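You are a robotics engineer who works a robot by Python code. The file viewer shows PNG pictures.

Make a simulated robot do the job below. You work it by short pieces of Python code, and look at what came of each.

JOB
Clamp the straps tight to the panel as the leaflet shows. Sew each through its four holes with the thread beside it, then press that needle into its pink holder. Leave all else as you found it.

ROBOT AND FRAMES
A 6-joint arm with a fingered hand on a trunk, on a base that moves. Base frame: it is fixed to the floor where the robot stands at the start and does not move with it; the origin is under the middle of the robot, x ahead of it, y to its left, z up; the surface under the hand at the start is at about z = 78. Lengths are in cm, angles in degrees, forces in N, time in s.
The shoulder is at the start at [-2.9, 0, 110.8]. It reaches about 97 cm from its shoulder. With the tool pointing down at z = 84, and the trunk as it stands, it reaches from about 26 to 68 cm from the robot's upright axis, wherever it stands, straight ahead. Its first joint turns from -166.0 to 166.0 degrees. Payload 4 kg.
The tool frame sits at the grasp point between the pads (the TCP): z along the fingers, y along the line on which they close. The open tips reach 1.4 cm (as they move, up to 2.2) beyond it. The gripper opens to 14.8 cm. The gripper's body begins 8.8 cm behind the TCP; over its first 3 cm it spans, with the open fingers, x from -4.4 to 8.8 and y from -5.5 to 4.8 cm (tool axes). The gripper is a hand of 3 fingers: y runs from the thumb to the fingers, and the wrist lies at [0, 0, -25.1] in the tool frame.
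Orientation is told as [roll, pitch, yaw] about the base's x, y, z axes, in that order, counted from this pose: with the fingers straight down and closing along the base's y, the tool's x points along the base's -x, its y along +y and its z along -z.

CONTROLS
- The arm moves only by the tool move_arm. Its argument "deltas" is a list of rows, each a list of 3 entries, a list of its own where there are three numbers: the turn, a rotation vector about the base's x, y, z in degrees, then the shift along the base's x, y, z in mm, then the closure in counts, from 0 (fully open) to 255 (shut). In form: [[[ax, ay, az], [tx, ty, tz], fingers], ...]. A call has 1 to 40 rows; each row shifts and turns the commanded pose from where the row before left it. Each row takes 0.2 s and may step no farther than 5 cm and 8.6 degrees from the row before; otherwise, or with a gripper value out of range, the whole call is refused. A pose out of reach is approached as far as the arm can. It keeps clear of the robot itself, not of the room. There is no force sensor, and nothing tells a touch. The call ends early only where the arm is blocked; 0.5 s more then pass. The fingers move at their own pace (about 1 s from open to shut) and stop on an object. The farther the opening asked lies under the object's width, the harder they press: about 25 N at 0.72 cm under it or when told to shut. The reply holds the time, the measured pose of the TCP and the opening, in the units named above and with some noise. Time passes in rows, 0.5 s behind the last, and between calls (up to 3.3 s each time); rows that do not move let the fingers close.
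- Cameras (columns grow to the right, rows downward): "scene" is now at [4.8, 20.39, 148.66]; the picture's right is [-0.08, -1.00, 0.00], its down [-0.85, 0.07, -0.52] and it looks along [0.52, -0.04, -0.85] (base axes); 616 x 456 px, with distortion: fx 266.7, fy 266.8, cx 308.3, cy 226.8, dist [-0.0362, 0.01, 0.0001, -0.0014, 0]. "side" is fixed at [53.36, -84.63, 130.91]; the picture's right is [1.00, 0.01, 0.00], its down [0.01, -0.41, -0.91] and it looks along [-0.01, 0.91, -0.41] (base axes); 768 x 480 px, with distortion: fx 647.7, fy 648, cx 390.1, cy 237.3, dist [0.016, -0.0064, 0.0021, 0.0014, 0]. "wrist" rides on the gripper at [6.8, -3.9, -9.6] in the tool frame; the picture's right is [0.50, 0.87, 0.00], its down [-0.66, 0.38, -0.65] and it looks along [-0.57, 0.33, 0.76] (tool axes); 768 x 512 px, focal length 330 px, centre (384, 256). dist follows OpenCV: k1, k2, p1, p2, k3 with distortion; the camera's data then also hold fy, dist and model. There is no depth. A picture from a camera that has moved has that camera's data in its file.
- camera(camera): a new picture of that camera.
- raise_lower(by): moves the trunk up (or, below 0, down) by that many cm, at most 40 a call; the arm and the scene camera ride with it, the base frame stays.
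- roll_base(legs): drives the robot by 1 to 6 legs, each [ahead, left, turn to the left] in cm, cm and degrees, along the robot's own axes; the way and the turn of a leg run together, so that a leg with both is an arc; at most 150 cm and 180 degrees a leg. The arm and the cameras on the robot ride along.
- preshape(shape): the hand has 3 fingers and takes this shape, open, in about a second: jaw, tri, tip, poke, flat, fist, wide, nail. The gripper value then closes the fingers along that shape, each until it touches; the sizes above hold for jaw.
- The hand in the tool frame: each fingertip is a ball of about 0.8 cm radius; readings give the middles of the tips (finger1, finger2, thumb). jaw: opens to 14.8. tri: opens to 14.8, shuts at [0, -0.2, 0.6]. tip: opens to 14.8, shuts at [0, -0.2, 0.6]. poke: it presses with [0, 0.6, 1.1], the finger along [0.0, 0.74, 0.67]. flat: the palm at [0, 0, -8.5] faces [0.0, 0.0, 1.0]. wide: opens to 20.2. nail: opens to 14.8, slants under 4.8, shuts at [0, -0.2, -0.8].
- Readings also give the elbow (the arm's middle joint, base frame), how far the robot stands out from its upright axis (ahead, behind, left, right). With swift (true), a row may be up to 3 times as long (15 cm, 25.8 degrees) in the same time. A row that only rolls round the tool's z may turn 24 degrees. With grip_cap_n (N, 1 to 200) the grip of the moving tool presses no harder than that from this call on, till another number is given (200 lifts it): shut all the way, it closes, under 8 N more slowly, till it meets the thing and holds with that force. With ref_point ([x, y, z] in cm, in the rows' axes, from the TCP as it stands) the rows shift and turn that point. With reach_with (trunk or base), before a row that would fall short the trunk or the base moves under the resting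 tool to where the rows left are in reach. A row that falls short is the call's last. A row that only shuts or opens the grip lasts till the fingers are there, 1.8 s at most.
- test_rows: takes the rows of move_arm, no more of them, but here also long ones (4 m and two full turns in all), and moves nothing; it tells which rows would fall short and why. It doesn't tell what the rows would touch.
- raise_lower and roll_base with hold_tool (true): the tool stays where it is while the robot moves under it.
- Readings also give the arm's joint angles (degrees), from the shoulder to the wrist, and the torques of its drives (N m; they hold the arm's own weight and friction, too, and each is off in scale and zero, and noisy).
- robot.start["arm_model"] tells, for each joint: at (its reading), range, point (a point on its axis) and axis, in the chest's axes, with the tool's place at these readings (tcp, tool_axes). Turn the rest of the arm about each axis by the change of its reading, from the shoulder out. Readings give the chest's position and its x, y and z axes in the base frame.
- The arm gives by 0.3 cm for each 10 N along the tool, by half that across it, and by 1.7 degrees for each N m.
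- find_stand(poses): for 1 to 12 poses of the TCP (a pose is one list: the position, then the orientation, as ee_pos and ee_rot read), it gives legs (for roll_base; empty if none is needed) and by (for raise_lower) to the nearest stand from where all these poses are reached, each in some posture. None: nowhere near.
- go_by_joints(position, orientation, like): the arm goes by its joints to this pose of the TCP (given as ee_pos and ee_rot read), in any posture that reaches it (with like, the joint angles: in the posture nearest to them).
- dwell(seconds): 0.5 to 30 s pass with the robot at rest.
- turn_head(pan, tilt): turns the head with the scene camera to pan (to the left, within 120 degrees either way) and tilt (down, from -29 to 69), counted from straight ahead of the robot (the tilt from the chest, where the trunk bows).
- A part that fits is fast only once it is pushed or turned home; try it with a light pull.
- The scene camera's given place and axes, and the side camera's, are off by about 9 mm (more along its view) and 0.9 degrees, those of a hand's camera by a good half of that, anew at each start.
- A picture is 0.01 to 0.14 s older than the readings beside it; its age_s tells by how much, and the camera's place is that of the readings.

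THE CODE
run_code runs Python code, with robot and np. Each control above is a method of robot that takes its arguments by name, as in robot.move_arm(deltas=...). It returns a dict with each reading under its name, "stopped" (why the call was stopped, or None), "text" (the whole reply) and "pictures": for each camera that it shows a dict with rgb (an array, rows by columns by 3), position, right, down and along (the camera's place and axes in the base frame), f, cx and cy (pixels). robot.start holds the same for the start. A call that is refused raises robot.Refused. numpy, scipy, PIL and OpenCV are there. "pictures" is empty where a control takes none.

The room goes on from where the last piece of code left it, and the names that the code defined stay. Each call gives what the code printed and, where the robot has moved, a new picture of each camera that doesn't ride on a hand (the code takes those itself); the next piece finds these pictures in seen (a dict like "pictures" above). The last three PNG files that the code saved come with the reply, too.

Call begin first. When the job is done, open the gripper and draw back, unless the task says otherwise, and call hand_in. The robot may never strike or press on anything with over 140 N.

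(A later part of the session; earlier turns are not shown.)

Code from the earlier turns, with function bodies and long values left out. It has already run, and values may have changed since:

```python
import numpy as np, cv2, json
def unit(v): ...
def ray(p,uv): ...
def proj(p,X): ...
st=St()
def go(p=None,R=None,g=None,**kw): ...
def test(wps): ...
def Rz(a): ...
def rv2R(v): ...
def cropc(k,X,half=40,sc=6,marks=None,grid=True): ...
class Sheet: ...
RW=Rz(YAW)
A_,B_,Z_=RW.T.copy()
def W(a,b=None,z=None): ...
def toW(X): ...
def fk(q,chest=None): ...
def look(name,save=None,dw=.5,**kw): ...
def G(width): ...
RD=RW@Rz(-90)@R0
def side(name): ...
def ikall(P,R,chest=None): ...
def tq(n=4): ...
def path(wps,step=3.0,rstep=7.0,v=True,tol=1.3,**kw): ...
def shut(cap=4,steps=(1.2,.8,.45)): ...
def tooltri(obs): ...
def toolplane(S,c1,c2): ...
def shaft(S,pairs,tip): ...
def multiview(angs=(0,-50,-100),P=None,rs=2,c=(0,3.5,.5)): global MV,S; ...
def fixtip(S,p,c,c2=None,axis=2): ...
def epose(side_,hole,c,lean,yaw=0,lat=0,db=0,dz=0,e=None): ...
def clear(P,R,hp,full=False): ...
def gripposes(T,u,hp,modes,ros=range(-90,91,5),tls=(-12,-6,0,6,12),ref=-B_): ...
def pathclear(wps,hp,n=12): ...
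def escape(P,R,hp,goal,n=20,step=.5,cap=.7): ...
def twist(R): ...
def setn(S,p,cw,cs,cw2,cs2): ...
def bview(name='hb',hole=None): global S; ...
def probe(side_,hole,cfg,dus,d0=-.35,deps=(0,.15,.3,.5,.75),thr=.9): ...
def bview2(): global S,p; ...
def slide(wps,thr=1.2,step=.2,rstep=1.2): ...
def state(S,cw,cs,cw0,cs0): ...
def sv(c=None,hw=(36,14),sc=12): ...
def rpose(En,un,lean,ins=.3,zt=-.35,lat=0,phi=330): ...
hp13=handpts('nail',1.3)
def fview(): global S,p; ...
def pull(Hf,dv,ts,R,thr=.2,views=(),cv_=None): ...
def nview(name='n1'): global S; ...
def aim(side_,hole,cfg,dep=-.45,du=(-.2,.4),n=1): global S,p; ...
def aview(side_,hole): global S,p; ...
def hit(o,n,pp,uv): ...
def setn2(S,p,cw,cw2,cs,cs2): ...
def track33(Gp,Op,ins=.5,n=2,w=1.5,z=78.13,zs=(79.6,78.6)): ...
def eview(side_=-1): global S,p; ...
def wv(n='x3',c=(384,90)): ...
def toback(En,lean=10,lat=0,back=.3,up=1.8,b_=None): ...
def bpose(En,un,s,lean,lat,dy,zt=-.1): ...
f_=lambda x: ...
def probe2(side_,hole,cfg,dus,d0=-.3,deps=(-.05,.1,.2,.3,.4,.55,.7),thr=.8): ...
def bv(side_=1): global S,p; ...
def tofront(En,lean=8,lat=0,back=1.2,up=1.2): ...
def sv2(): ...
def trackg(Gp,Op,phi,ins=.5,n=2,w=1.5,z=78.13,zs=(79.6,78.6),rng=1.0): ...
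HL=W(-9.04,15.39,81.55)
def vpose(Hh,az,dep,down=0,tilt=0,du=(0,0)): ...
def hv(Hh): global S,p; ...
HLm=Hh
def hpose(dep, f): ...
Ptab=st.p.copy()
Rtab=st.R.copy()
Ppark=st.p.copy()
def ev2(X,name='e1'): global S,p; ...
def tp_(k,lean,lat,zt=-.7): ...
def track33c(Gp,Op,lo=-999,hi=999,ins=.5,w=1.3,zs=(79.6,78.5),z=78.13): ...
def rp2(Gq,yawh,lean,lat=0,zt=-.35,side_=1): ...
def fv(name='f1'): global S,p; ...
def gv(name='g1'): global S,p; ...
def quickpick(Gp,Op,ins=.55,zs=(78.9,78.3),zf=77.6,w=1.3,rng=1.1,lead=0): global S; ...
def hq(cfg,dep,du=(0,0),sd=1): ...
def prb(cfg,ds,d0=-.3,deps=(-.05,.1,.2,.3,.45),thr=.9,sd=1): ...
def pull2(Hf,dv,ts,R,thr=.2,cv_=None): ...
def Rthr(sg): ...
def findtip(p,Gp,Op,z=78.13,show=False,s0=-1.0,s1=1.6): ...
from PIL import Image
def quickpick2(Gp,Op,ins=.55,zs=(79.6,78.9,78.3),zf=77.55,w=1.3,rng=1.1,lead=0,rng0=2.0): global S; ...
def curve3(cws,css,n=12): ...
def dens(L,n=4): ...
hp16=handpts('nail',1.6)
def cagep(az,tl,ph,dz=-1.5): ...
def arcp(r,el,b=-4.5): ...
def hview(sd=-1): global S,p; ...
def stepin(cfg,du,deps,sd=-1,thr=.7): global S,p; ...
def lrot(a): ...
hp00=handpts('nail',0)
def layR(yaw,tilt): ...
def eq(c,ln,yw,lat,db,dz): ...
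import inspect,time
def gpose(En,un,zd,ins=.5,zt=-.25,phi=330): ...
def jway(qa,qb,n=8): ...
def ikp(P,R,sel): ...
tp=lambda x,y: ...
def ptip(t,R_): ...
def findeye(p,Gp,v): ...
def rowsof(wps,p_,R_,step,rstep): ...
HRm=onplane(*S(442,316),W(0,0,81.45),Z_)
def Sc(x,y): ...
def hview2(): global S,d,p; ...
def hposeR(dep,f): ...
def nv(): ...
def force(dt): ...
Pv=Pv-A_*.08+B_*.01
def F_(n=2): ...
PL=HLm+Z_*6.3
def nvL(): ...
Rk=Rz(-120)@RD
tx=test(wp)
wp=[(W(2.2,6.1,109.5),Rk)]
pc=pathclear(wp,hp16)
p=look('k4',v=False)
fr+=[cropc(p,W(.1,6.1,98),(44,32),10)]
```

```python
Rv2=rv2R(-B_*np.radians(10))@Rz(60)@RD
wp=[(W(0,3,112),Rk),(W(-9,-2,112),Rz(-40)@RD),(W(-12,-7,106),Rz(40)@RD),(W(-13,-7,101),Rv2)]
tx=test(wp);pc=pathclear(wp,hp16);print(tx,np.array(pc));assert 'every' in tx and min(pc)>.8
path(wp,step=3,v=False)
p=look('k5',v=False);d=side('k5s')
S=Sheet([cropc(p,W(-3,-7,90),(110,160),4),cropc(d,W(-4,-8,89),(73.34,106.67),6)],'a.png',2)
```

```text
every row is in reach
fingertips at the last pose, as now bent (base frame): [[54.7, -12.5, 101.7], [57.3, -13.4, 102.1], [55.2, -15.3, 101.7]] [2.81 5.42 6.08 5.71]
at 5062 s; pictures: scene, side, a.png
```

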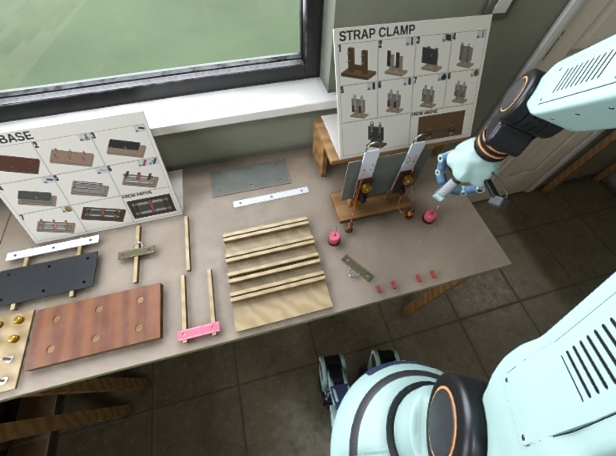

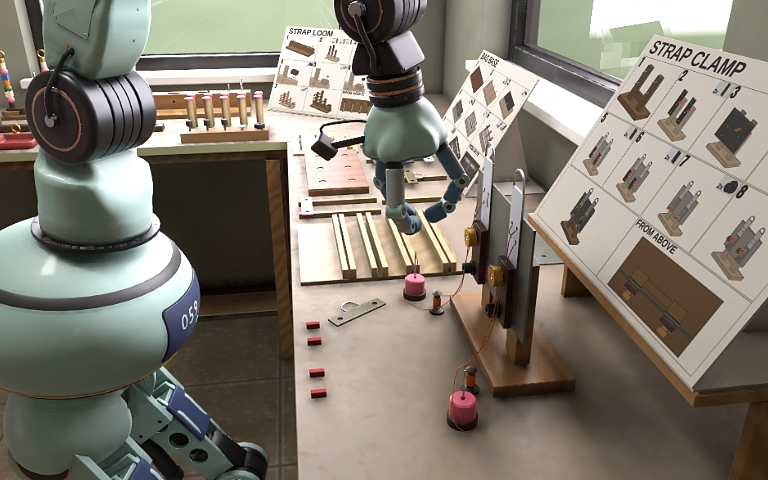

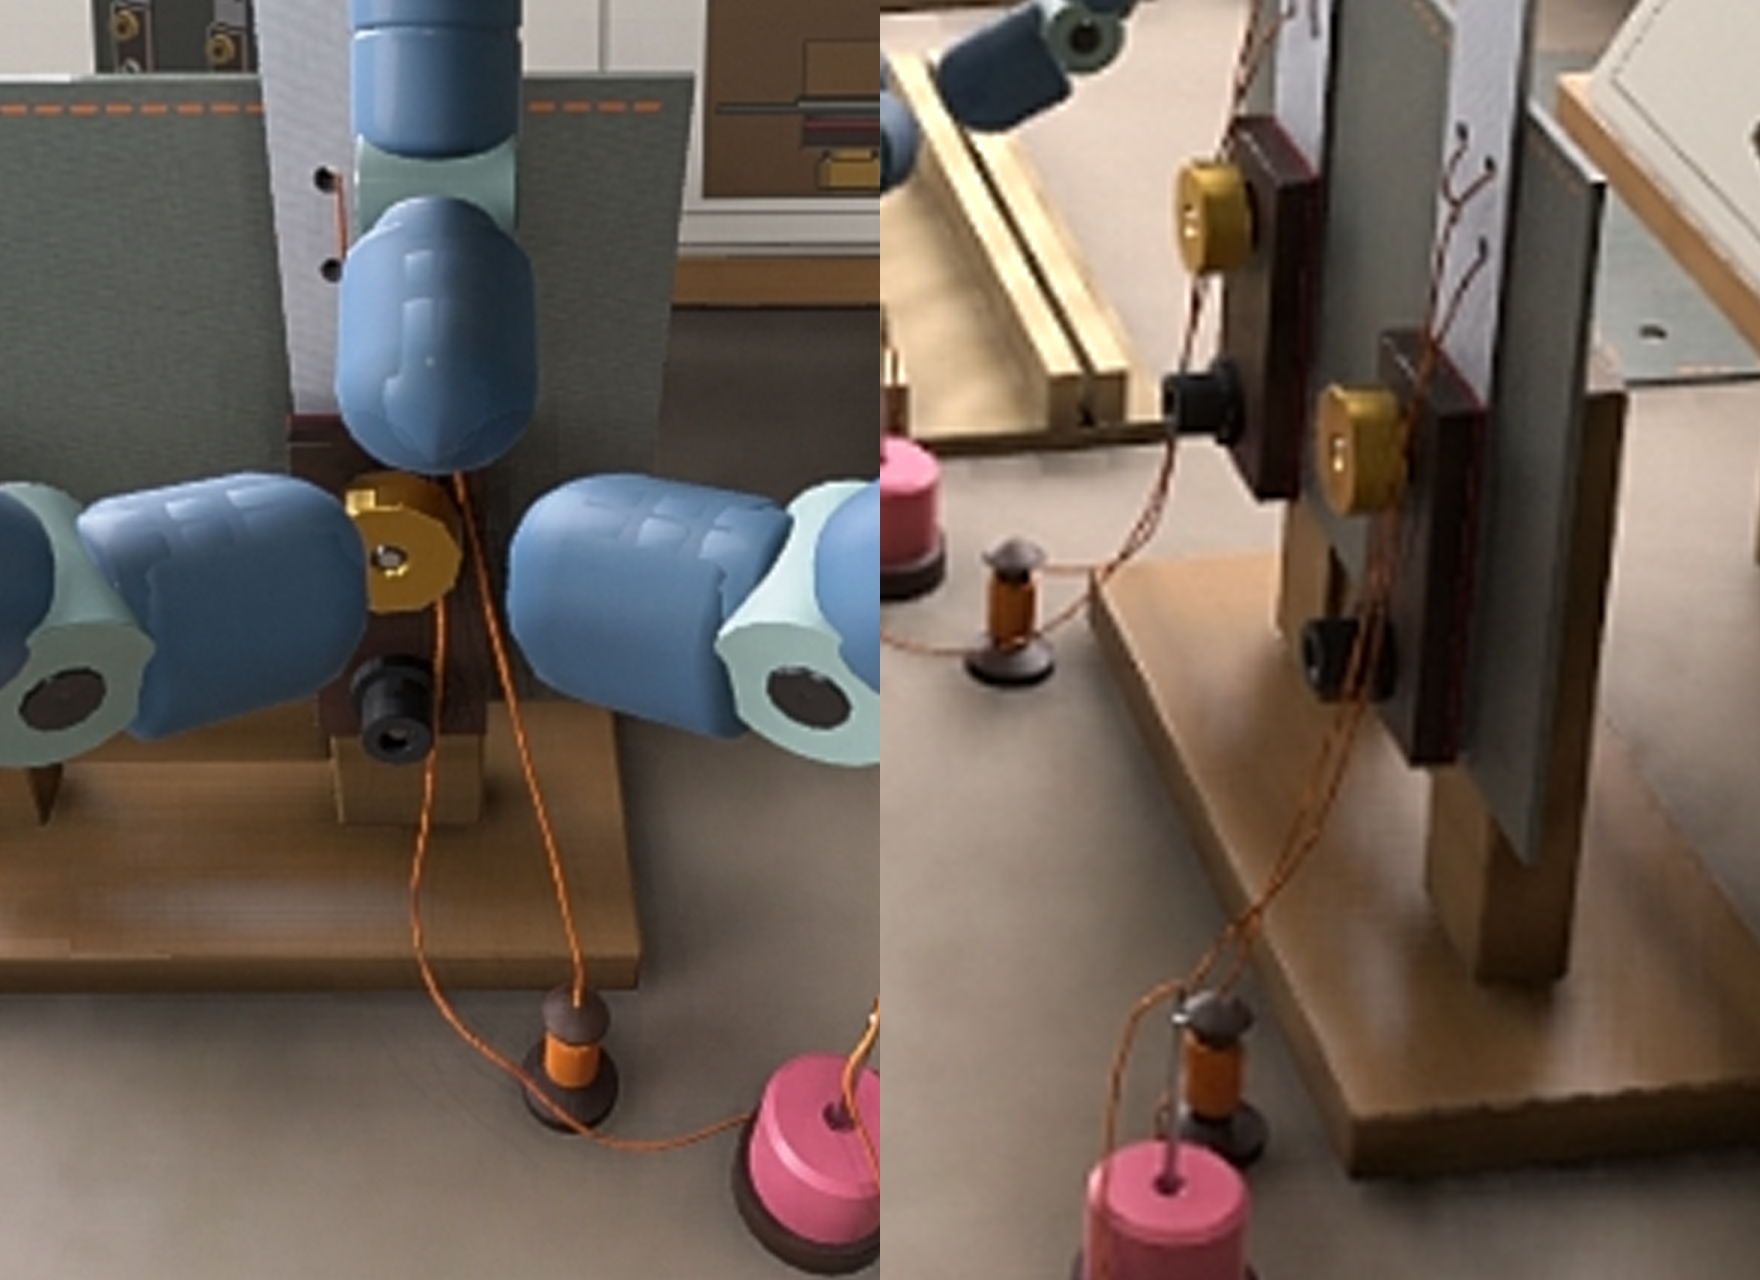

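```python
def curve3(S,wpts,spts):
    uvs=np.array([S(*c)[1] for c in spts],float);d_=S(*spts[0])[0];dense=np.vstack([np.linspace(uvs[i],uvs[i+1],30) for i in range(len(uvs)-1)]);out=[]
    for c in wpts:
        o,r=ray(*S(*c));X=o+r*np.arange(5,45,.03)[:,None];uv=proj(d_,X);D=np.linalg.norm(uv[:,None]-dense[None],axis=2).min(1);i=D.argmin();out.append(X[i]);print(c,np.round(toW(X[i]),2),round(D[i],2))
    return np.array(out)
TH=curve3(S,[(440,615),(437,700),(430,780),(422,830),(415,880),(418,950),(440,1005),(480,1050)],[(1390,500),(1368,620),(1342,720),(1305,822),(1265,895),(1225,940),(1190,985),(1175,1030),(1162,1110)])
TS=curve3(S,[(485,590),(510,700),(535,800),(560,900),(578,980)],[(1398,500),(1375,620),(1348,720),(1310,822),(1265,905),(1222,995)])
```

```text
(440, 615) [-2.53 -6.96 90.25] 0.1
(437, 700) [-2.78 -6.87 87.93] 0.21
(430, 780) [-3.1  -6.68 85.61] 0.12
(422, 830) [-3.39 -6.48 84.16] 0.02
(415, 880) [-3.78 -6.29 82.76] 0.12
(418, 950) [-4.62 -6.34 81.13] 0.05
(440, 1005) [-5.62 -6.86 80.36] 0.09
(480, 1050) [-6.51 -7.81 79.88] 0.11
(485, 590) [-2.68 -7.9  91.08] 0.07
(510, 700) [-3.26 -8.45 88.42] 0.08
(535, 800) [-4.07 -9.02 86.08] 0.1
(560, 900) [-5.2  -9.6  83.97] 0.04
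(578, 980) [ -6.11 -10.03  82.19] 0.25
at 5062 s; pictures: none, as the robot has not moved
```

```python
EX=np.vstack([np.linspace(TS[i],TS[i+1],8) for i in range(len(TS)-1)]+[np.linspace(HRm,HRm+Z_*4.8,8)])
def clear2(P,R,hp):
    X=hp[:,:3]@R.T+P;return (np.linalg.norm(X[:,None]-EX[None],axis=2)-hp[:,3:4]).min()
res=[]
for k,Xp in enumerate(((TH[3]+TH[4])/2,TH[4],(TH[4]*2+TH[5])/3)):
    for az in (-70,-55,-40,-25):
        for tl in (15,25,35,45):
            for rl in (-20,0,20):
                f=A_*np.cos(np.radians(az))+B_*np.sin(np.radians(az));z=f*np.cos(np.radians(tl))-Z_*np.sin(np.radians(tl));x=unit(Z_-z*(z@Z_));R_=rv2R(z*np.radians(rl))@np.c_[x,np.cross(z,x),z]
                P_=Xp-R_@np.array([0,-.1,-.3]);res.append((round(min(clear(P_,R_,hp16),clear2(P_,R_,hp16)),2),round(clear2(P_,R_,hp16),2),k,az,tl,rl))
res.sort(reverse=True);print(np.array(res[:16]))
```

```text
[[  0.41   0.47   2.   -40.    25.     0.  ]
 [  0.38   0.76   0.   -40.    15.     0.  ]
 [  0.36   0.36   1.   -40.    25.     0.  ]
 [  0.31   0.46   1.   -40.    25.    20.  ]
 [  0.27   1.42   2.   -40.    15.   -20.  ]
 [  0.15   0.26   0.   -25.    15.     0.  ]
 [  0.13   0.18   0.   -40.    25.     0.  ]
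 [  0.13   0.13   2.   -25.    25.     0.  ]
 [  0.09   0.09   2.   -40.    35.    20.  ]
 [  0.07   0.76   0.   -40.    15.    20.  ]
 [  0.07   0.09   0.   -25.    15.    20.  ]
 [  0.05   0.93   1.   -40.    15.     0.  ]
 [  0.05   0.44   1.   -25.    15.     0.  ]
 [  0.03   0.03   1.   -40.    35.    20.  ]
 [  0.01   0.94   2.   -55.    25.     0.  ]
 [  0.01   0.01   1.   -25.    25.     0.  ]]
at 5062 s; pictures: none, as the robot has not moved
```

```python
res=[]
for k in (3.5,4,4.5,5,5.5,6,6.5):
    i=int(k);Xp=TH[i]+(TH[min(i+1,7)]-TH[i])*(k-i);tg=unit(TH[min(i+1,7)]-TH[i-1 if k==i else i])
    for az in range(-100,41,15):
        for tl in range(10,81,10):
            f=A_*np.cos(np.radians(az))+B_*np.sin(np.radians(az));z=f*np.cos(np.radians(tl))-Z_*np.sin(np.radians(tl))
            if abs(z@tg)>.45: continue
            for sg in (1,-1):
                x=unit(tg-z*(z@tg))*sg
                for rl in (-60,0,60):
                    R_=rv2R(z*np.radians(rl))@np.c_[x,np.cross(z,x),z];P_=Xp-R_@np.array([0,-.1,-.3]);c1,c2_=clear(P_,R_,hp13),clear2(P_,R_,hp13)
                    res.append((round(min(c1,c2_+.3),2),round(c1,2),round(c2_,2),k,az,tl,sg,rl,round(z@tg,2),P_,R_))
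res.sort(key=lambda r:-r[0])
for r_ in res[:14]: print(np.array(r_[:9],float),[np.round(q) for q in ikall(r_[9],r_[10]) if abs(q[4])<100])
```

```text
[  0.44   0.44   1.41   4.   -40.    10.    -1.     0.    -0.15] [array([ -2.,  59.,   0., 127.,  31., -93.,  86.])]
[  0.44   0.44   1.38   4.5  -40.    20.     1.   -60.    -0.01] [array([  -1.,   54.,    0.,  130.,   29.,  -81., -162.])]
[  0.41   0.41   1.09   3.5  -40.    10.    -1.     0.    -0.11] [array([ -2.,  58.,   0., 128.,  31., -92.,  93.])]
[  0.4    0.4    1.26   4.5  -40.    20.    -1.     0.    -0.01] [array([ -0.,  53.,   0., 130.,  29., -80.,  78.])]
[  0.39   0.4    0.09   5.    35.    30.    -1.   -60.    -0.13] [array([  35.,   52.,    0.,  110.,   95.,   63., -126.]), array([ 35.,  52.,   0., 110., -85., -63.,  55.])]
[  0.37   0.37   1.15   3.5  -40.    10.     1.   -60.    -0.11] [array([  -2.,   58.,    0.,  128.,   32.,  -92., -147.])]
[  0.35   0.35   0.57   3.5  -25.    10.    -1.     0.    -0.12] [array([  9.,  59.,   0., 131.,   6., -98.,  94.])]
[  0.35   0.35   1.85   4.   -55.    10.     1.   -60.    -0.09] [array([  -9.,   59.,    0.,  120.,   54.,  -86., -161.])]
[  0.35   0.35   0.2    5.   -40.    40.    -1.   -60.     0.24] [array([  3.,  42.,   0., 130.,  27., -50.,  -2.])]
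[  0.34   0.34   1.6    4.5  -55.    20.     1.   -60.     0.08] [array([  -8.,   53.,    0.,  123.,   52.,  -74., -170.])]
[ 0.34  0.34  0.61  5.   35.   40.    1.    0.    0.04] [array([ 32.,  47.,   0., 111., -88., -53., -60.]), array([ 32.,  47.,   0., 111.,  92.,  53., 120.])]
[  0.34   0.34   0.51   5.    35.    40.    -1.   -60.     0.04] [array([  32.,   47.,    0.,  111.,   92.,   53., -120.]), array([ 32.,  47.,   0., 111., -88., -53.,  60.])]
[  0.34   0.34   0.77   5.5  -70.    40.     1.     0.     0.45] [array([  -6.,   45.,    0.,  118.,   74.,  -48., -168.])]
[  0.33   0.33   1.5    4.   -40.    10.     1.   -60.    -0.15] [array([  -2.,   59.,    0.,  127.,   32.,  -93., -154.])]
at 5062 s; pictures: none, as the robot has not moved
```

```python
r_=[r for r in res if r[3]==4.5 and r[4]==-40 and r[5]==20 and r[6]==-1 and r[7]==0][0];Pt,Rt=r_[9],r_[10];Xp=Pt+Rt@np.array([0,-.1,-.3])
q0=np.array([10.9,21.05,0,122.1,3.3,28.6,78.]);Qs=[[10.3,22,0,126,3.4,15,78],[10,23,0,130,3.5,1,78],[9.5,25,0,133,3.6,-13,78],[9,28,0,136,3.7,-27,78],[8.3,32,0,139,3.8,-42,78],[7.8,36,0,141,3.9,-58,78]]
P0_,R0_w=fk(q0);cw=[fk(np.array(q,float)) for q in Qs];print(toW(P0_),[np.round(toW(w[0]),1) for w in cw])
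wp0=[(W(-15,-4,97),Rz(-10)@RD,G(1.3)),(P0_,R0_w)];assert 'every' in test([w[:2] for w in wp0]) and min(pathclear([w[:2] for w in wp0],hp16))>1
path(wp0,step=2.5,v=False);print(st.last['joint angles'])
wp=cw+[(Pt-Rt[:,2]*5+Z_*.5,Rt),(Pt-Rt[:,2]*2.5,Rt)]
rows=rowsof(wp,st.p,st.R,1.5,4.5);tx=robot.test_rows(deltas=rows[:40])['text'];pc=pathclear(wp,hp13);print(len(rows),tx,np.array(pc));assert 'every' in tx and min(pc)>.8
path(wp,step=1.5,rstep=4.5,v=False,tol=2)
p=look('k6',v=False);d=side('k6s')
S=Sheet([cropc(p,Xp,(110,80),4,marks=list(TH)+[Xp]),cropc(d,Xp,(55,40),8,marks=list(TH))],'a.png',2);print((p['TP']-p['cp'])@RW,p['nloc'])
```

```text
[-14.09  -0.92  87.85] [array([-12.3,  -1.4,  86.2]), array([-10.8,  -2.1,  85.3]), array([-9.1, -2.7, 84.8]), array([-8.1, -3. , 84.2]), array([-7.6, -2.9, 83.8]), array([-6.5, -3.1, 84.8])]
[10.6, 20.9, 0.0, 122.2, 2.1, 28.6, 79.3]
23 every row is in reach
fingertips at the last pose, as now bent (base frame): [[62.3, -10.6, 84.4], [61.2, -10.9, 82.3], [62.6, -8.9, 82.7]] [3.27 3.08 2.69 2.31 2.21 1.69 1.69 1.71]
[-0.02  0.01 -0.  ] 0
at 5073 s; pictures: scene, side, a.png
```

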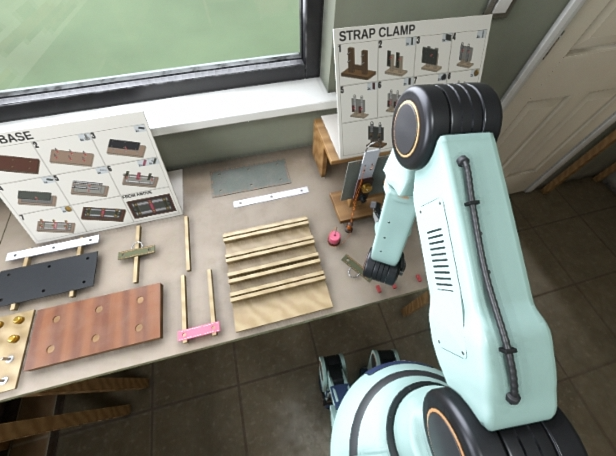

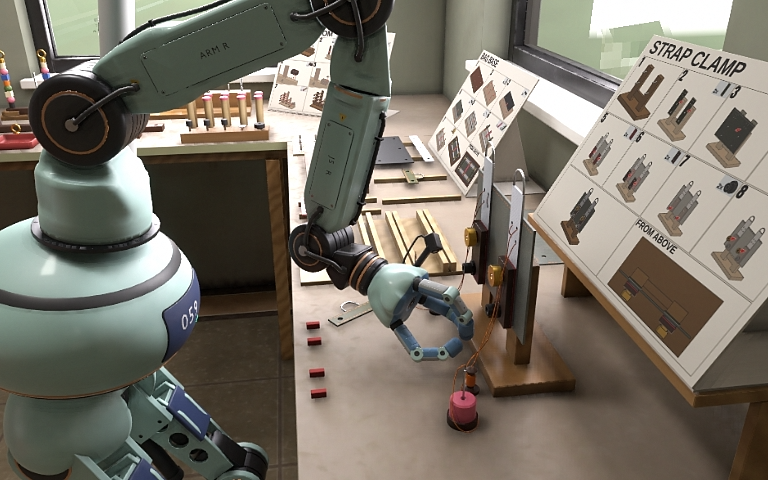

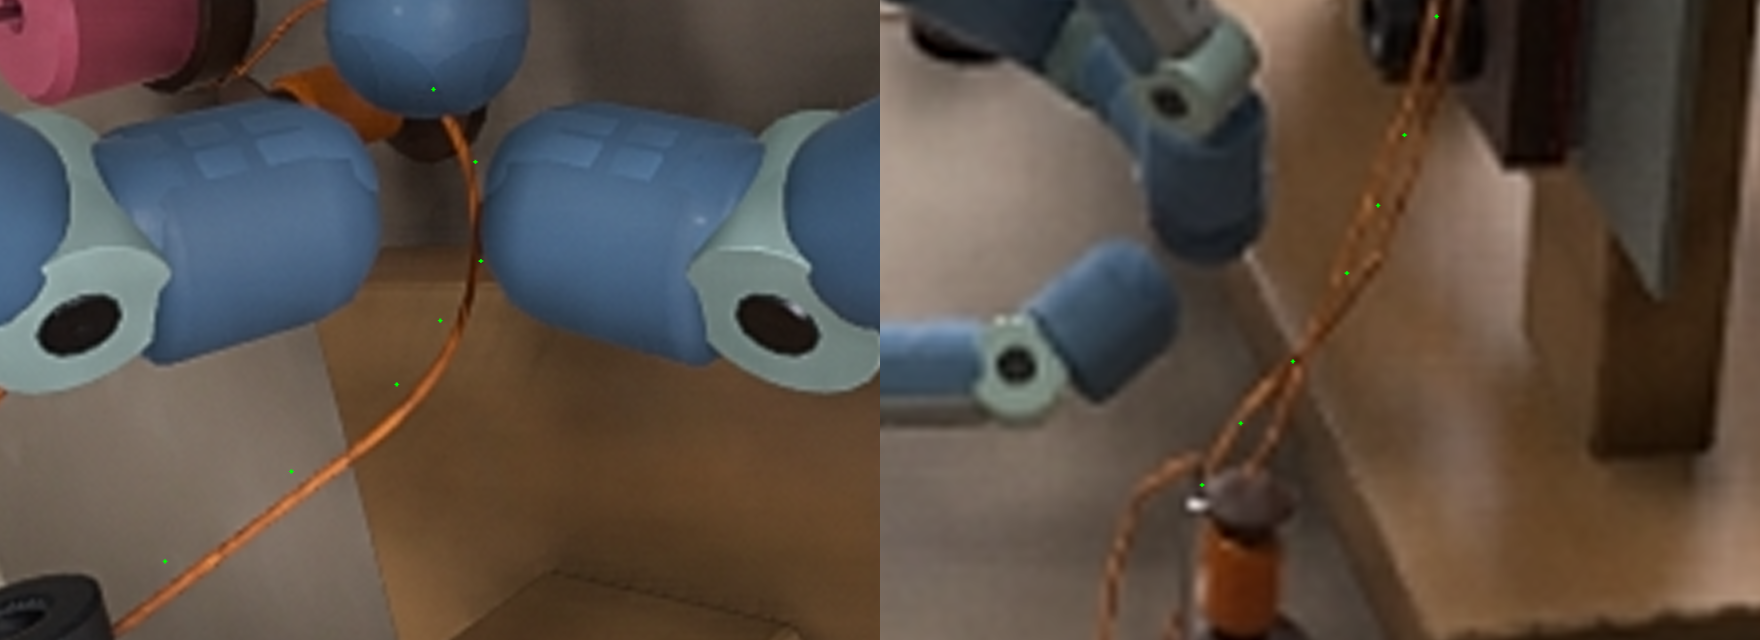

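```python
TH2=curve3(S,[(120,632),(230,545),(345,462),(415,398),(460,320),(475,230),(465,150)],[(1455,10),(1425,130),(1385,250),(1330,322),(1290,365),(1240,420),(1210,460)])
Xp=TH2[3]*.3+TH2[4]*.7;off=p['TP']-p['cp']
best=None
for rl in (-15,0,15):
  for dt_l in (-6,0,6,12):
    R_=rv2R(np.cross(Z_,unit(Rt[:,2]*[1,1,0]))*np.radians(dt_l))@rv2R(Rt[:,2]*np.radians(rl))@Rt;P_=Xp-R_@np.array([0,-.1,-.3]);c=clear(P_,R_,hp13);print(rl,dt_l,round(c,2),round(clear2(P_,R_,hp13),2),end=' | ')
    c-=abs(rl)*.004
    if best is None or c>best[0]: best=(c,P_,R_)
print(toW(Xp),best[0])
```

```text
(120, 632) [-2.69 -6.72 86.2 ] 0.21
(230, 545) [-2.92 -6.69 84.91] 0.11
(345, 462) [-3.18 -6.54 83.46] 0.12
(415, 398) [-3.54 -6.29 82.55] 0.09
(460, 320) [-4.11 -6.29 81.68] 0.05
(475, 230) [-4.93 -6.52 80.93] 0.14
(465, 150) [-5.77 -6.99 80.36] 0.07
-15 -6 -0.39 1.95 | -15 0 -0.43 1.9 | -15 6 -0.71 1.73 | -15 12 -0.8 1.49 | 0 -6 0.37 1.51 | 0 0 0.19 1.23 | 0 6 -0.06 1.0 | 0 12 -0.32 0.72 | 15 -6 -0.58 1.13 | 15 0 -0.07 0.82 | 15 6 0.48 0.55 | 15 12 0.69 0.31 | [-3.94 -6.29 81.94] 0.6327958272161747
at 5073 s; pictures: none, as the robot has not moved
```

```python
Pt,Rt=best[1]-off,best[2]
go(Pt-Rt[:,2]*2.0,Rt,step=.8,rstep=4,v=False);t0=tq(2)
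for s_ in (1.2,.6,.25,0):
    go(Pt-Rt[:,2]*s_,Rt,step=.3,v=False);f=F_(1);print(s_,np.round(f,1))
    if np.linalg.norm(f)>2.5: break
p=look('k7',v=False);fr=[cropc(p,(384,210),(110,80),4,marks=list(TH2))];print(p['TR'].T@(Xp-p['TP']))
shut(12,(.6,));print(np.round(F_(1),1))
p=look('k8',v=False);fr+=[cropc(p,(384,210),(110,80),4,marks=list(TH2))]
go(Pt-A_*1.2,Rt,step=.3,v=False);print(np.round(F_(1),1))
p=look('k9',v=False);d=side('k9s');fr+=[cropc(p,(384,180),(146.67,106.67),3,marks=list(TH2)),cropc(d,Xp+Z_*2,(55,40),8)]
S=Sheet(fr,'a.png',2)
```

```text
1.2 [-0.4  0.4  0.4]
0.6 [ 0.3 -0.2 -0.1]
0.25 [-0.4  0.4  0.5]
0 [-0.6  0.4  0.4]
[-0.15 -0.1  -0.26]
0.0 [[0.56, 0.36, -0.85], [-0.56, 0.42, -0.79], [-0.01, -0.57, -0.85]]
[-0.3  0.1  0.2]
[0.2 0.1 0. ]
at 5087 s; pictures: scene, side, a.png
```

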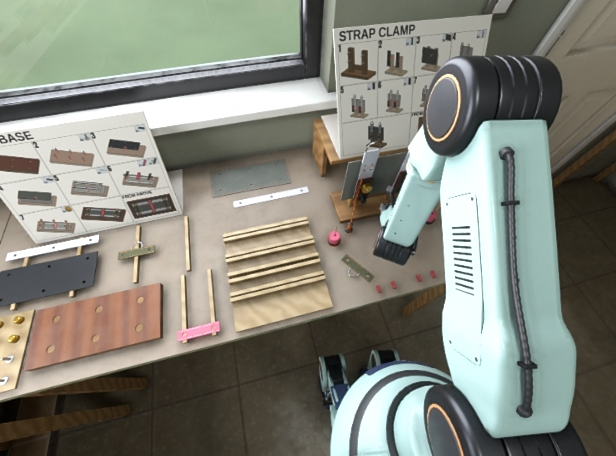

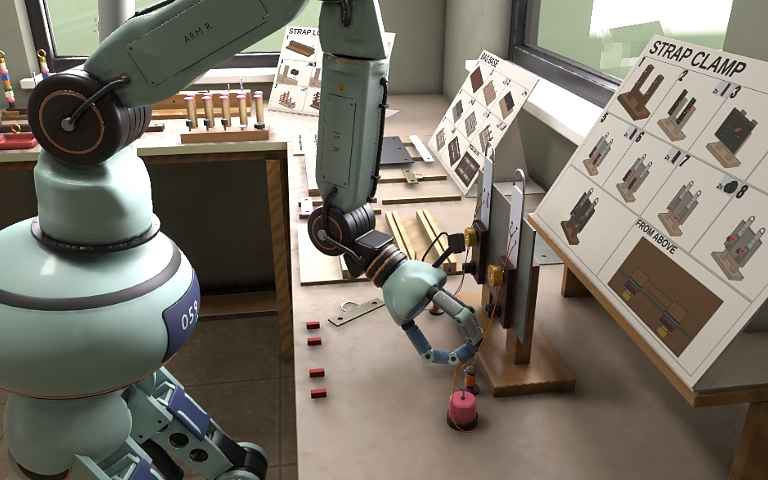

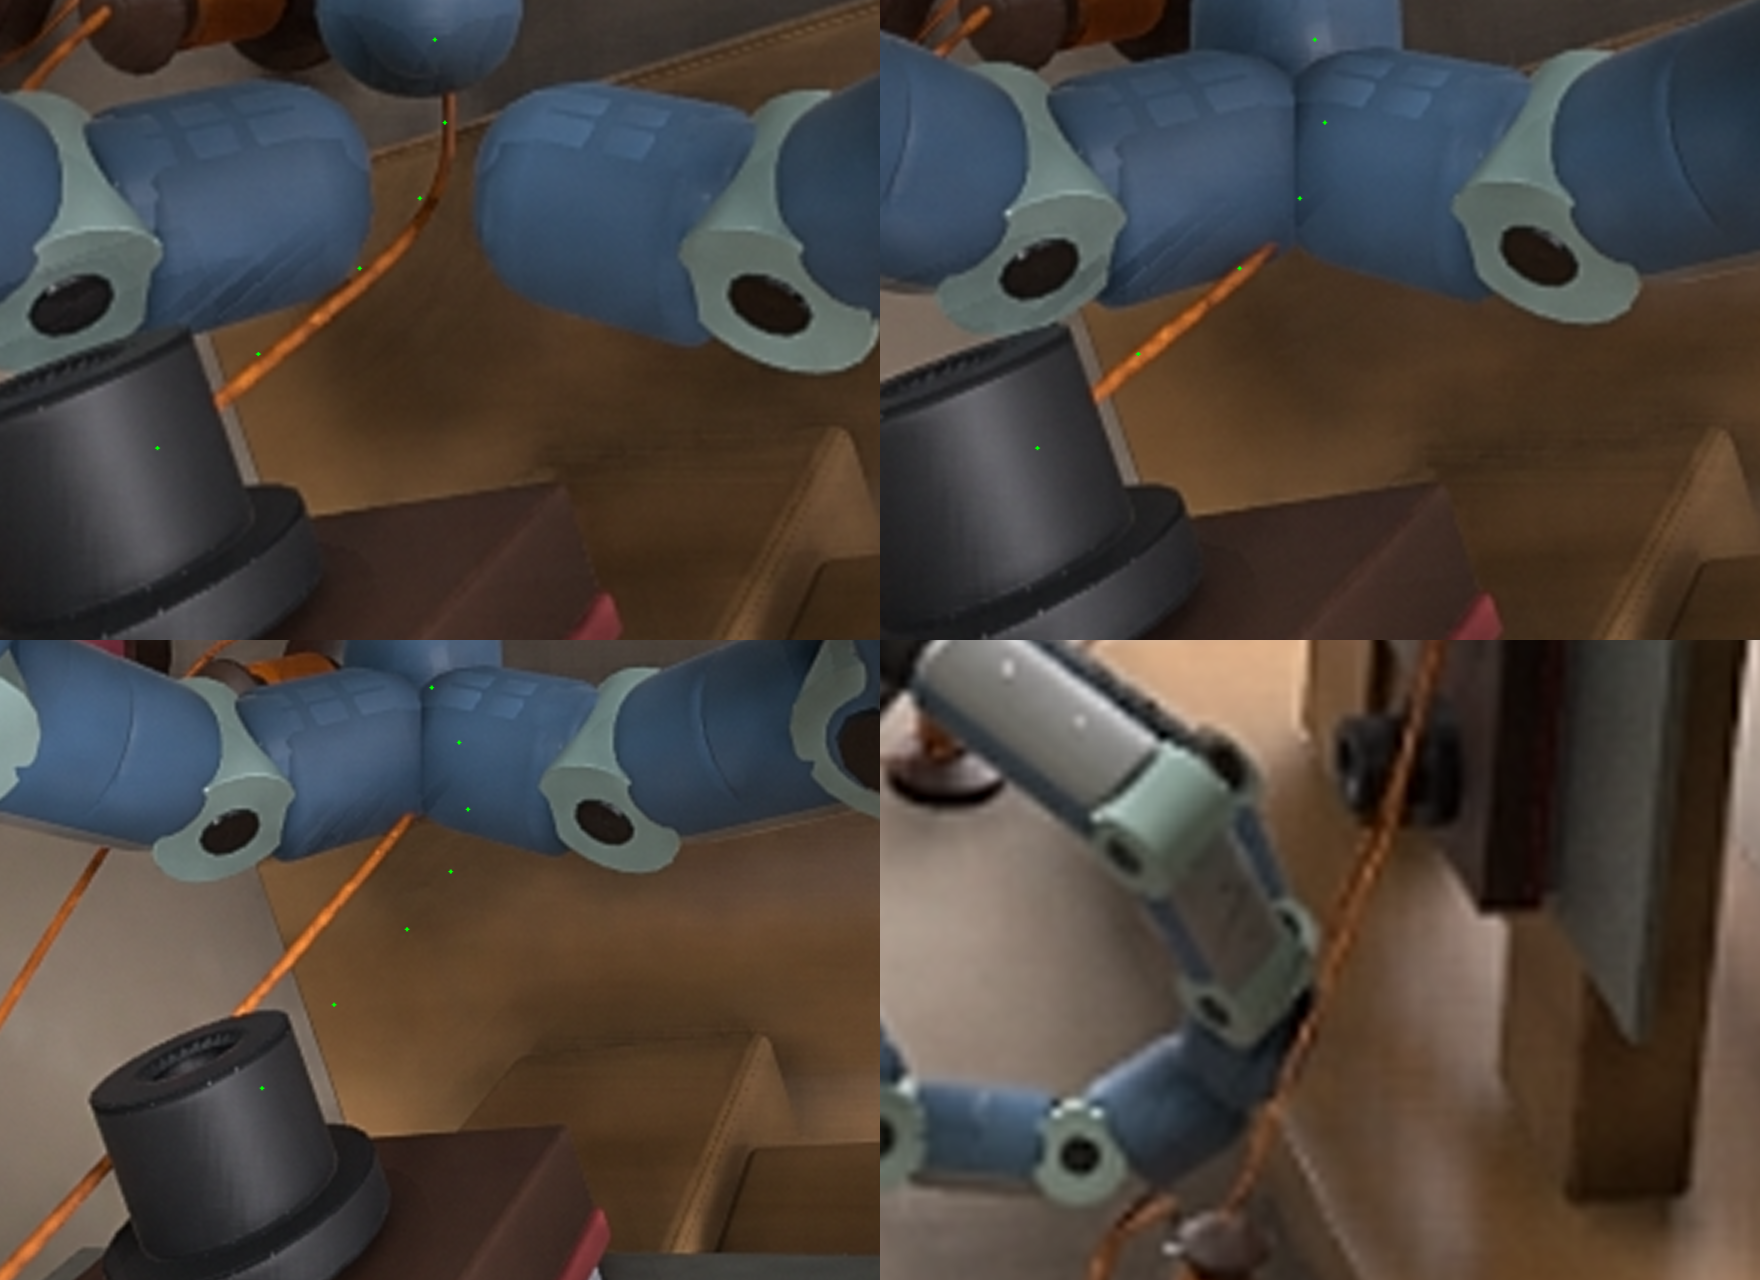

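```python
dp=unit(-A_-Z_*.08);print([(round(clear(Pt+off+dp*s_,Rt,hp00),2),round(clear2(Pt+off+dp*s_,Rt,hp00),2)) for s_ in (1.5,3,4.5,6)])
go(Pt+dp*1.5,Rt,step=.3,v=False);t0=tq(3)
for s_ in np.arange(1.9,6.01,.3):
    go(Pt+dp*s_,Rt,step=.15,v=False);f=F_(2);print(round(s_,1),np.round(f,1))
    if np.linalg.norm(f)>1.6: break
p=look('k9',v=False);d=side('k9s');S=Sheet([cropc(p,(384,180),(220,160),2),cropc(d,W(-3,-7,90),(110,80),4)],'a.png',2)
```

```text
[(np.float64(1.27), np.float64(1.23)), (np.float64(1.15), np.float64(2.16)), (np.float64(1.03), np.float64(3.29)), (np.float64(0.91), np.float64(4.44))]
1.9 [ 0.5 -0.4 -0.4]
2.2 [-0.  0.  0.]
2.5 [ 0.6 -0.4 -0.5]
2.8 [ 0.6 -0.5 -0.3]
3.1 [ 1.1 -0.7 -0.4]
3.4 [ 1.  -0.8 -0.7]
3.7 [ 1.  -0.6 -0.5]
4.0 [ 2.4 -1.7 -1.4]
at 5105 s; pictures: scene, side, a.png
```

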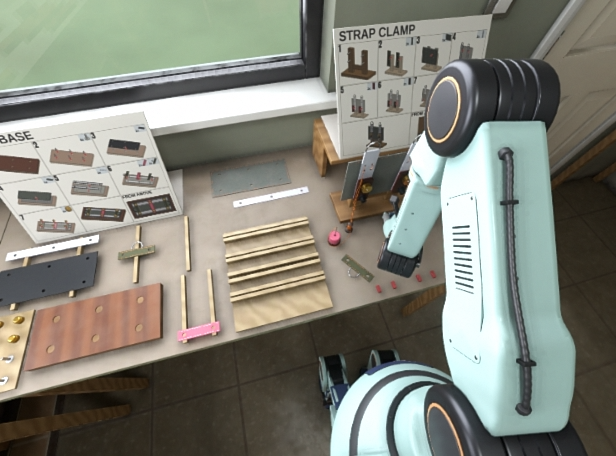

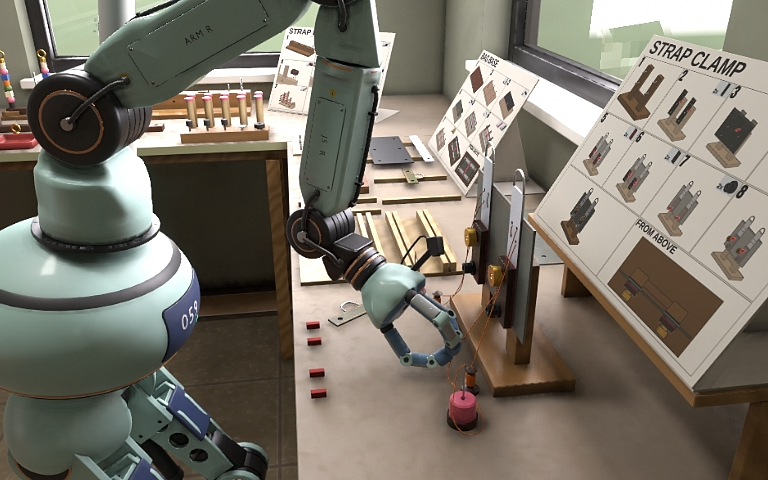

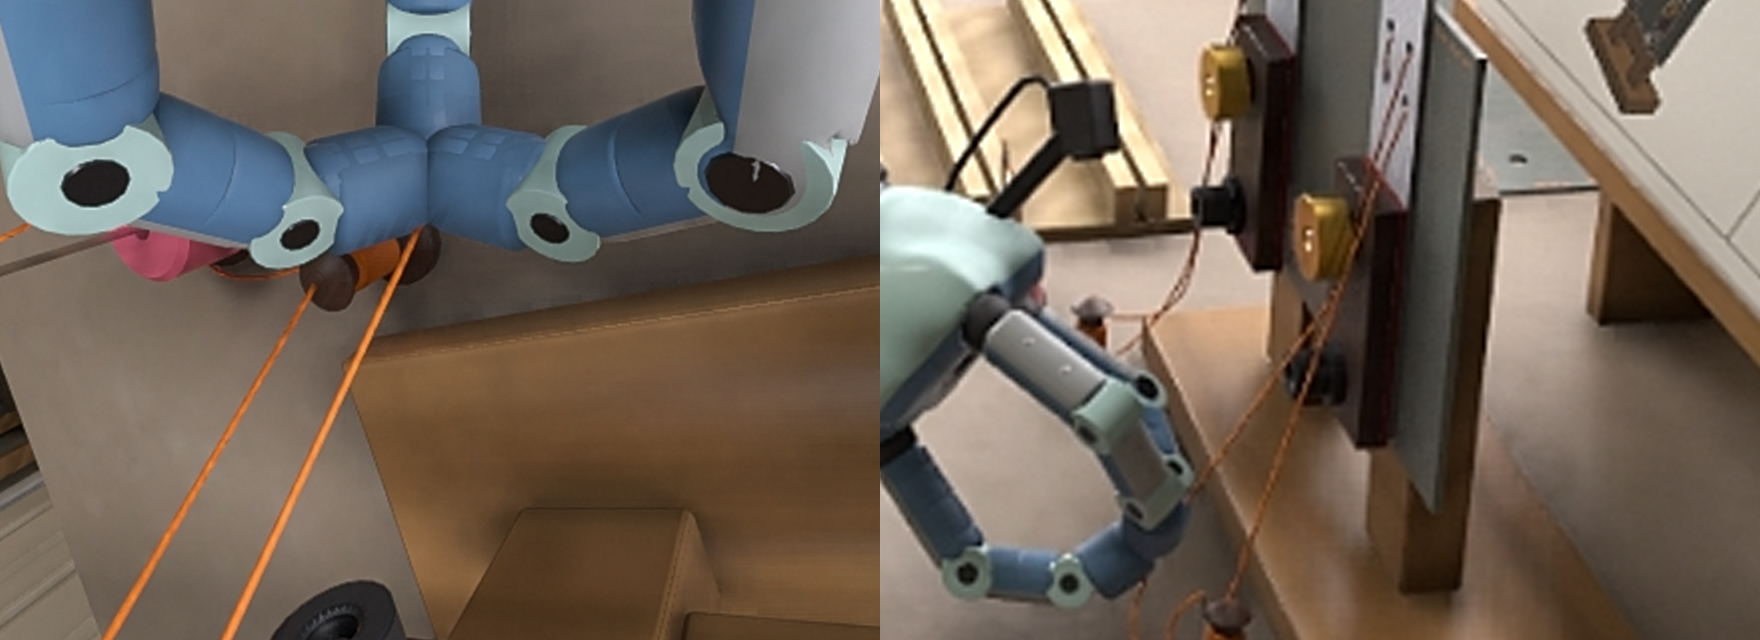

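```python
print(np.round(tq(3)-t0,2))
for s_ in np.arange(4.2,6.01,.2):
    go(Pt+dp*s_,Rt,step=.15,v=False);dt=tq(2)-t0;print(round(s_,1),np.round(dt,2))
    if np.hypot(dt[4],dt[5])>.4: break
p=look('k9',v=False);d=side('k9s');S=Sheet([cropc(p,(384,180),(220,160),2),cropc(d,W(-5,-9,88),(110,80),4)],'a.png',2)
```

```text
[-0.06  0.47  0.13  0.87  0.04  0.07  0.02]
4.2 [ 0.06  0.98  0.11  1.06  0.05  0.17 -0.05]
4.4 [-0.12  1.32  0.04  2.15  0.08  0.53  0.01]
at 5116 s; pictures: scene, side, a.png
```

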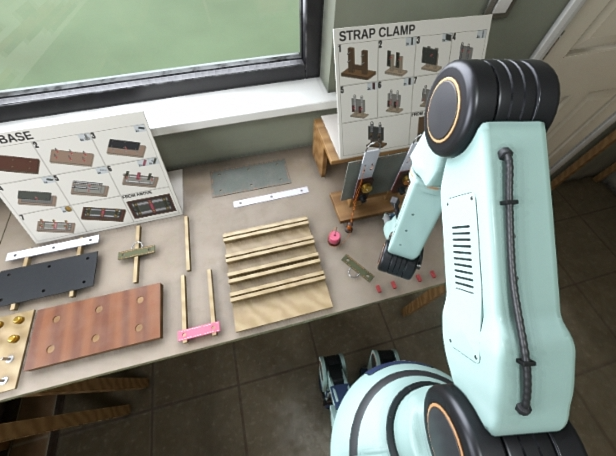

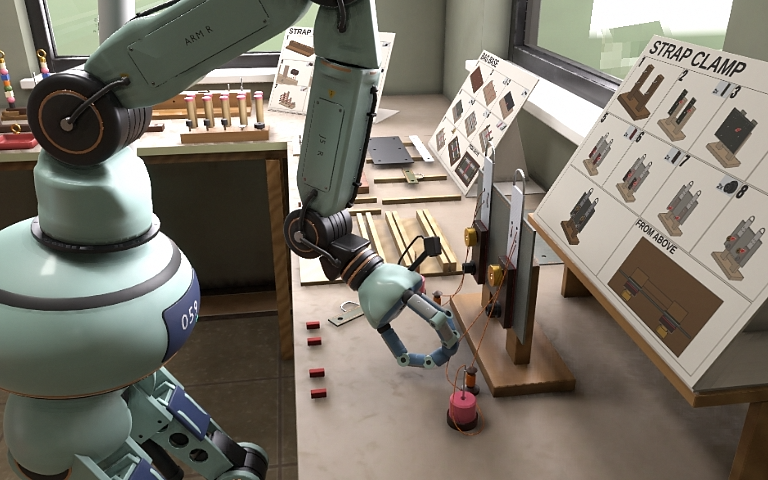

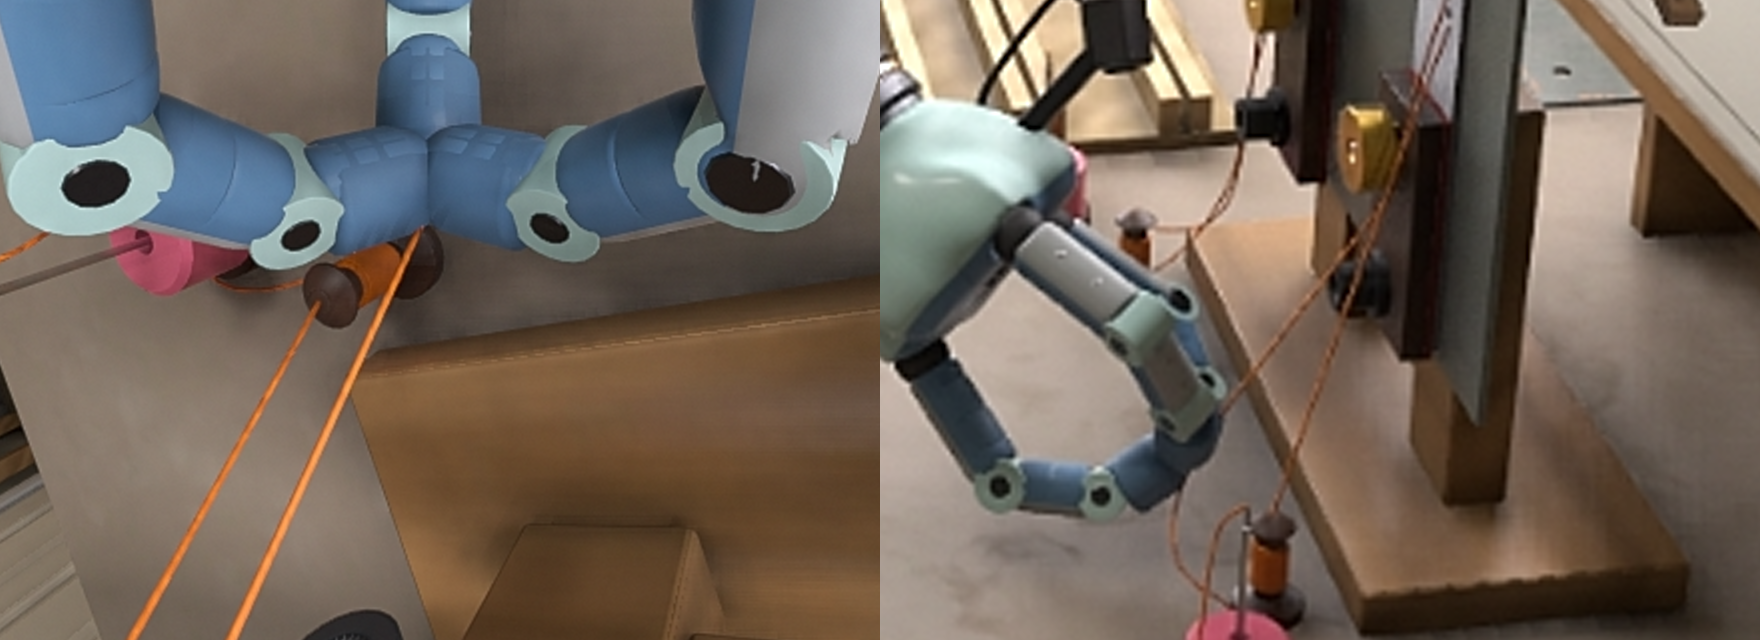

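```python
go(Pt+dp*4.15,Rt,step=.1,v=False);tq(2)
go(g=G(.6),v=False,grip_cap_n=5);go(g=G(1.5),v=False)
go(st.p-Rt[:,2]*2.2+Z_*.3,Rt,step=.6,v=False)
p=look('k9',v=False);d=side('k9s');S=Sheet([cropc(p,(384,180),(220,160),2),cropc(d,W(-5,-9,88),(110,80),4)],'a.png',2);print(toW(st.p),st.last['joint angles'])
```

```text
[-9.35 -5.34 82.92] [0.7, 43.3, 0.0, 141.0, 27.0, -69.2, 93.1]
at 5125 s; pictures: scene, side, a.png
```

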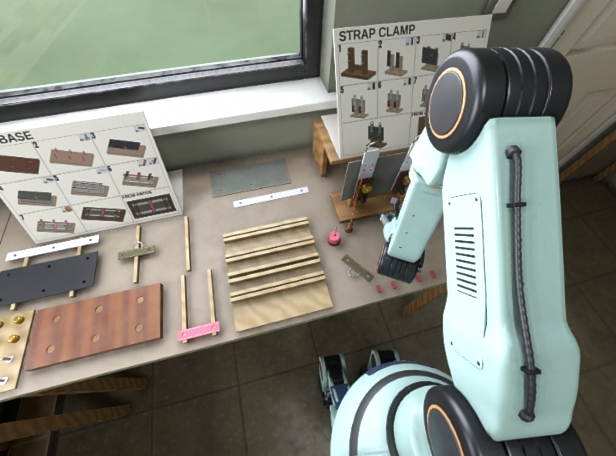

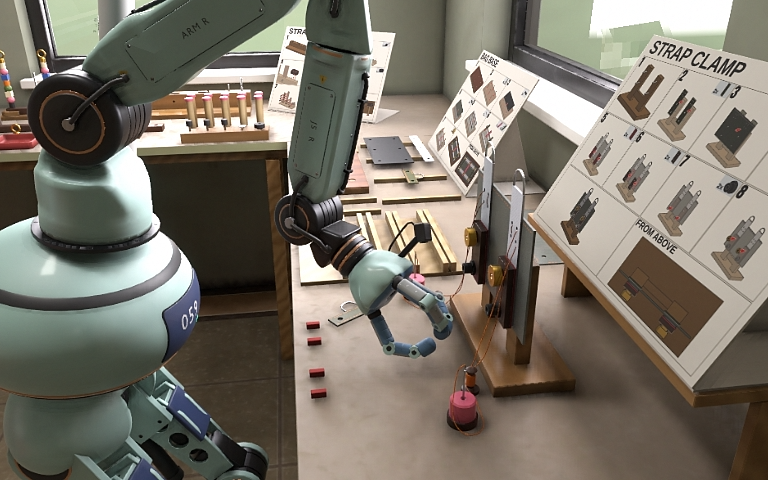

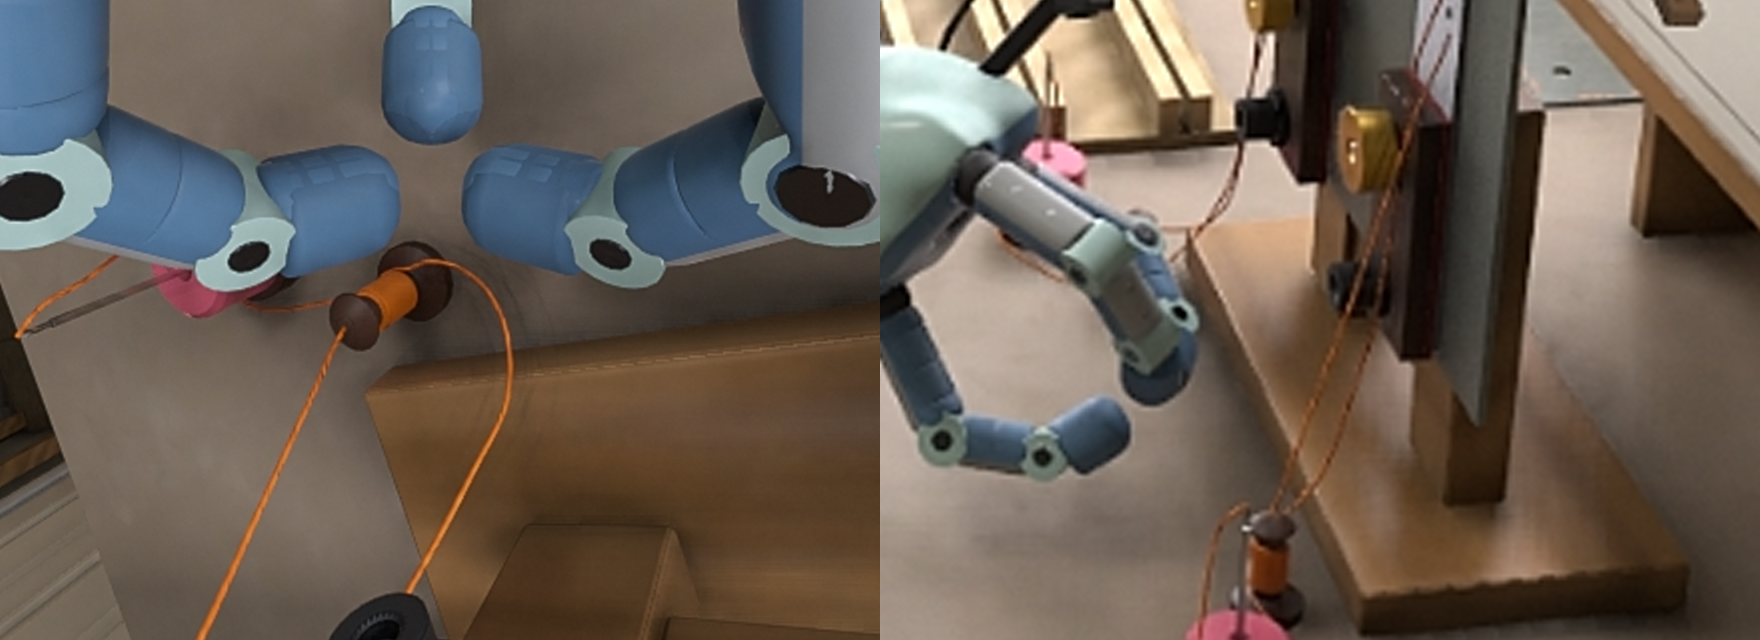

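```python
wp=cw[:5][::-1]+[(P0_,R0_w)]
rows=rowsof(wp,st.p,st.R,1.5,4.5);tx=robot.test_rows(deltas=rows[:40])['text'];pc=pathclear(wp,hp16);print(len(rows),tx,np.array(pc));assert 'every' in tx and min(pc)>.8
path(wp,step=1.5,rstep=4.5,v=False,tol=2);print(st.last['joint angles'])
print(toW(Ppark),toW(Ptab),np.round(Rtab.T@RW,2))
wp=[(W(-16,5,88),Rz(0)@RD),(W(-18,10,88),Rz(90)@RD),(np.r_[Ppark[:2],84],Rtab)]
tx=test(wp+[(Ppark,Rtab),(Ppark+Z_*4,Rtab),(Ptab+Z_*4,Rtab),(Ptab,Rtab)]);pc=pathclear(wp,hp16);print(tx,np.array(pc));assert 'every' in tx and min(pc)>.8
path(wp,step=2.5,v=False);go(g=G(4.7),v=False)
p=look('tb1',v=False);d=side('tb1s');Pm=np.r_[Ppark[:2],78.3]
ho=[W(-13.56,-5.94,78.3)+(Ppark-Ptab)*[1,1,0],W(-19.4,-9.85,78.3)+(Ppark-Ptab)*[1,1,0]]
S=Sheet([cropc(p,Pm,(176,128),2.5,marks=ho+[Pm]),cropc(d,Pm,(55,40),8,marks=ho+[Pm])],'a.png',2);print(st.last['joint angles'],(p['TP']-p['cp'])@RW)
```

```text
19 every row is in reach
fingertips at the last pose, as now bent (base frame): [[55.0, -8.6, 88.8], [52.3, -8.5, 88.8], [53.8, -6.1, 88.8]] [2.12 2.13 2.22 2.61 3.08 3.27]
[10.6, 20.7, 0.0, 122.4, 2.9, 28.6, 78.5]
[-19.    12.5   77.85] [-16.72  -7.23  77.75] [[-0.83 -0.56  0.  ]
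 [-0.56  0.83  0.  ]
 [ 0.    0.   -1.  ]]
every row is in reach
fingertips at the last pose, as now bent (base frame): [[50.7, -14.7, 78.7], [52.7, -12.9, 78.7], [53.3, -15.6, 78.7]] [3.56 7.2  6.06]
[-8.0, 20.6, 0.0, 136.0, -4.0, 15.5, -121.8] [-0.06 -0.03  0.2 ]
at 5137 s; pictures: scene, side, a.png
```

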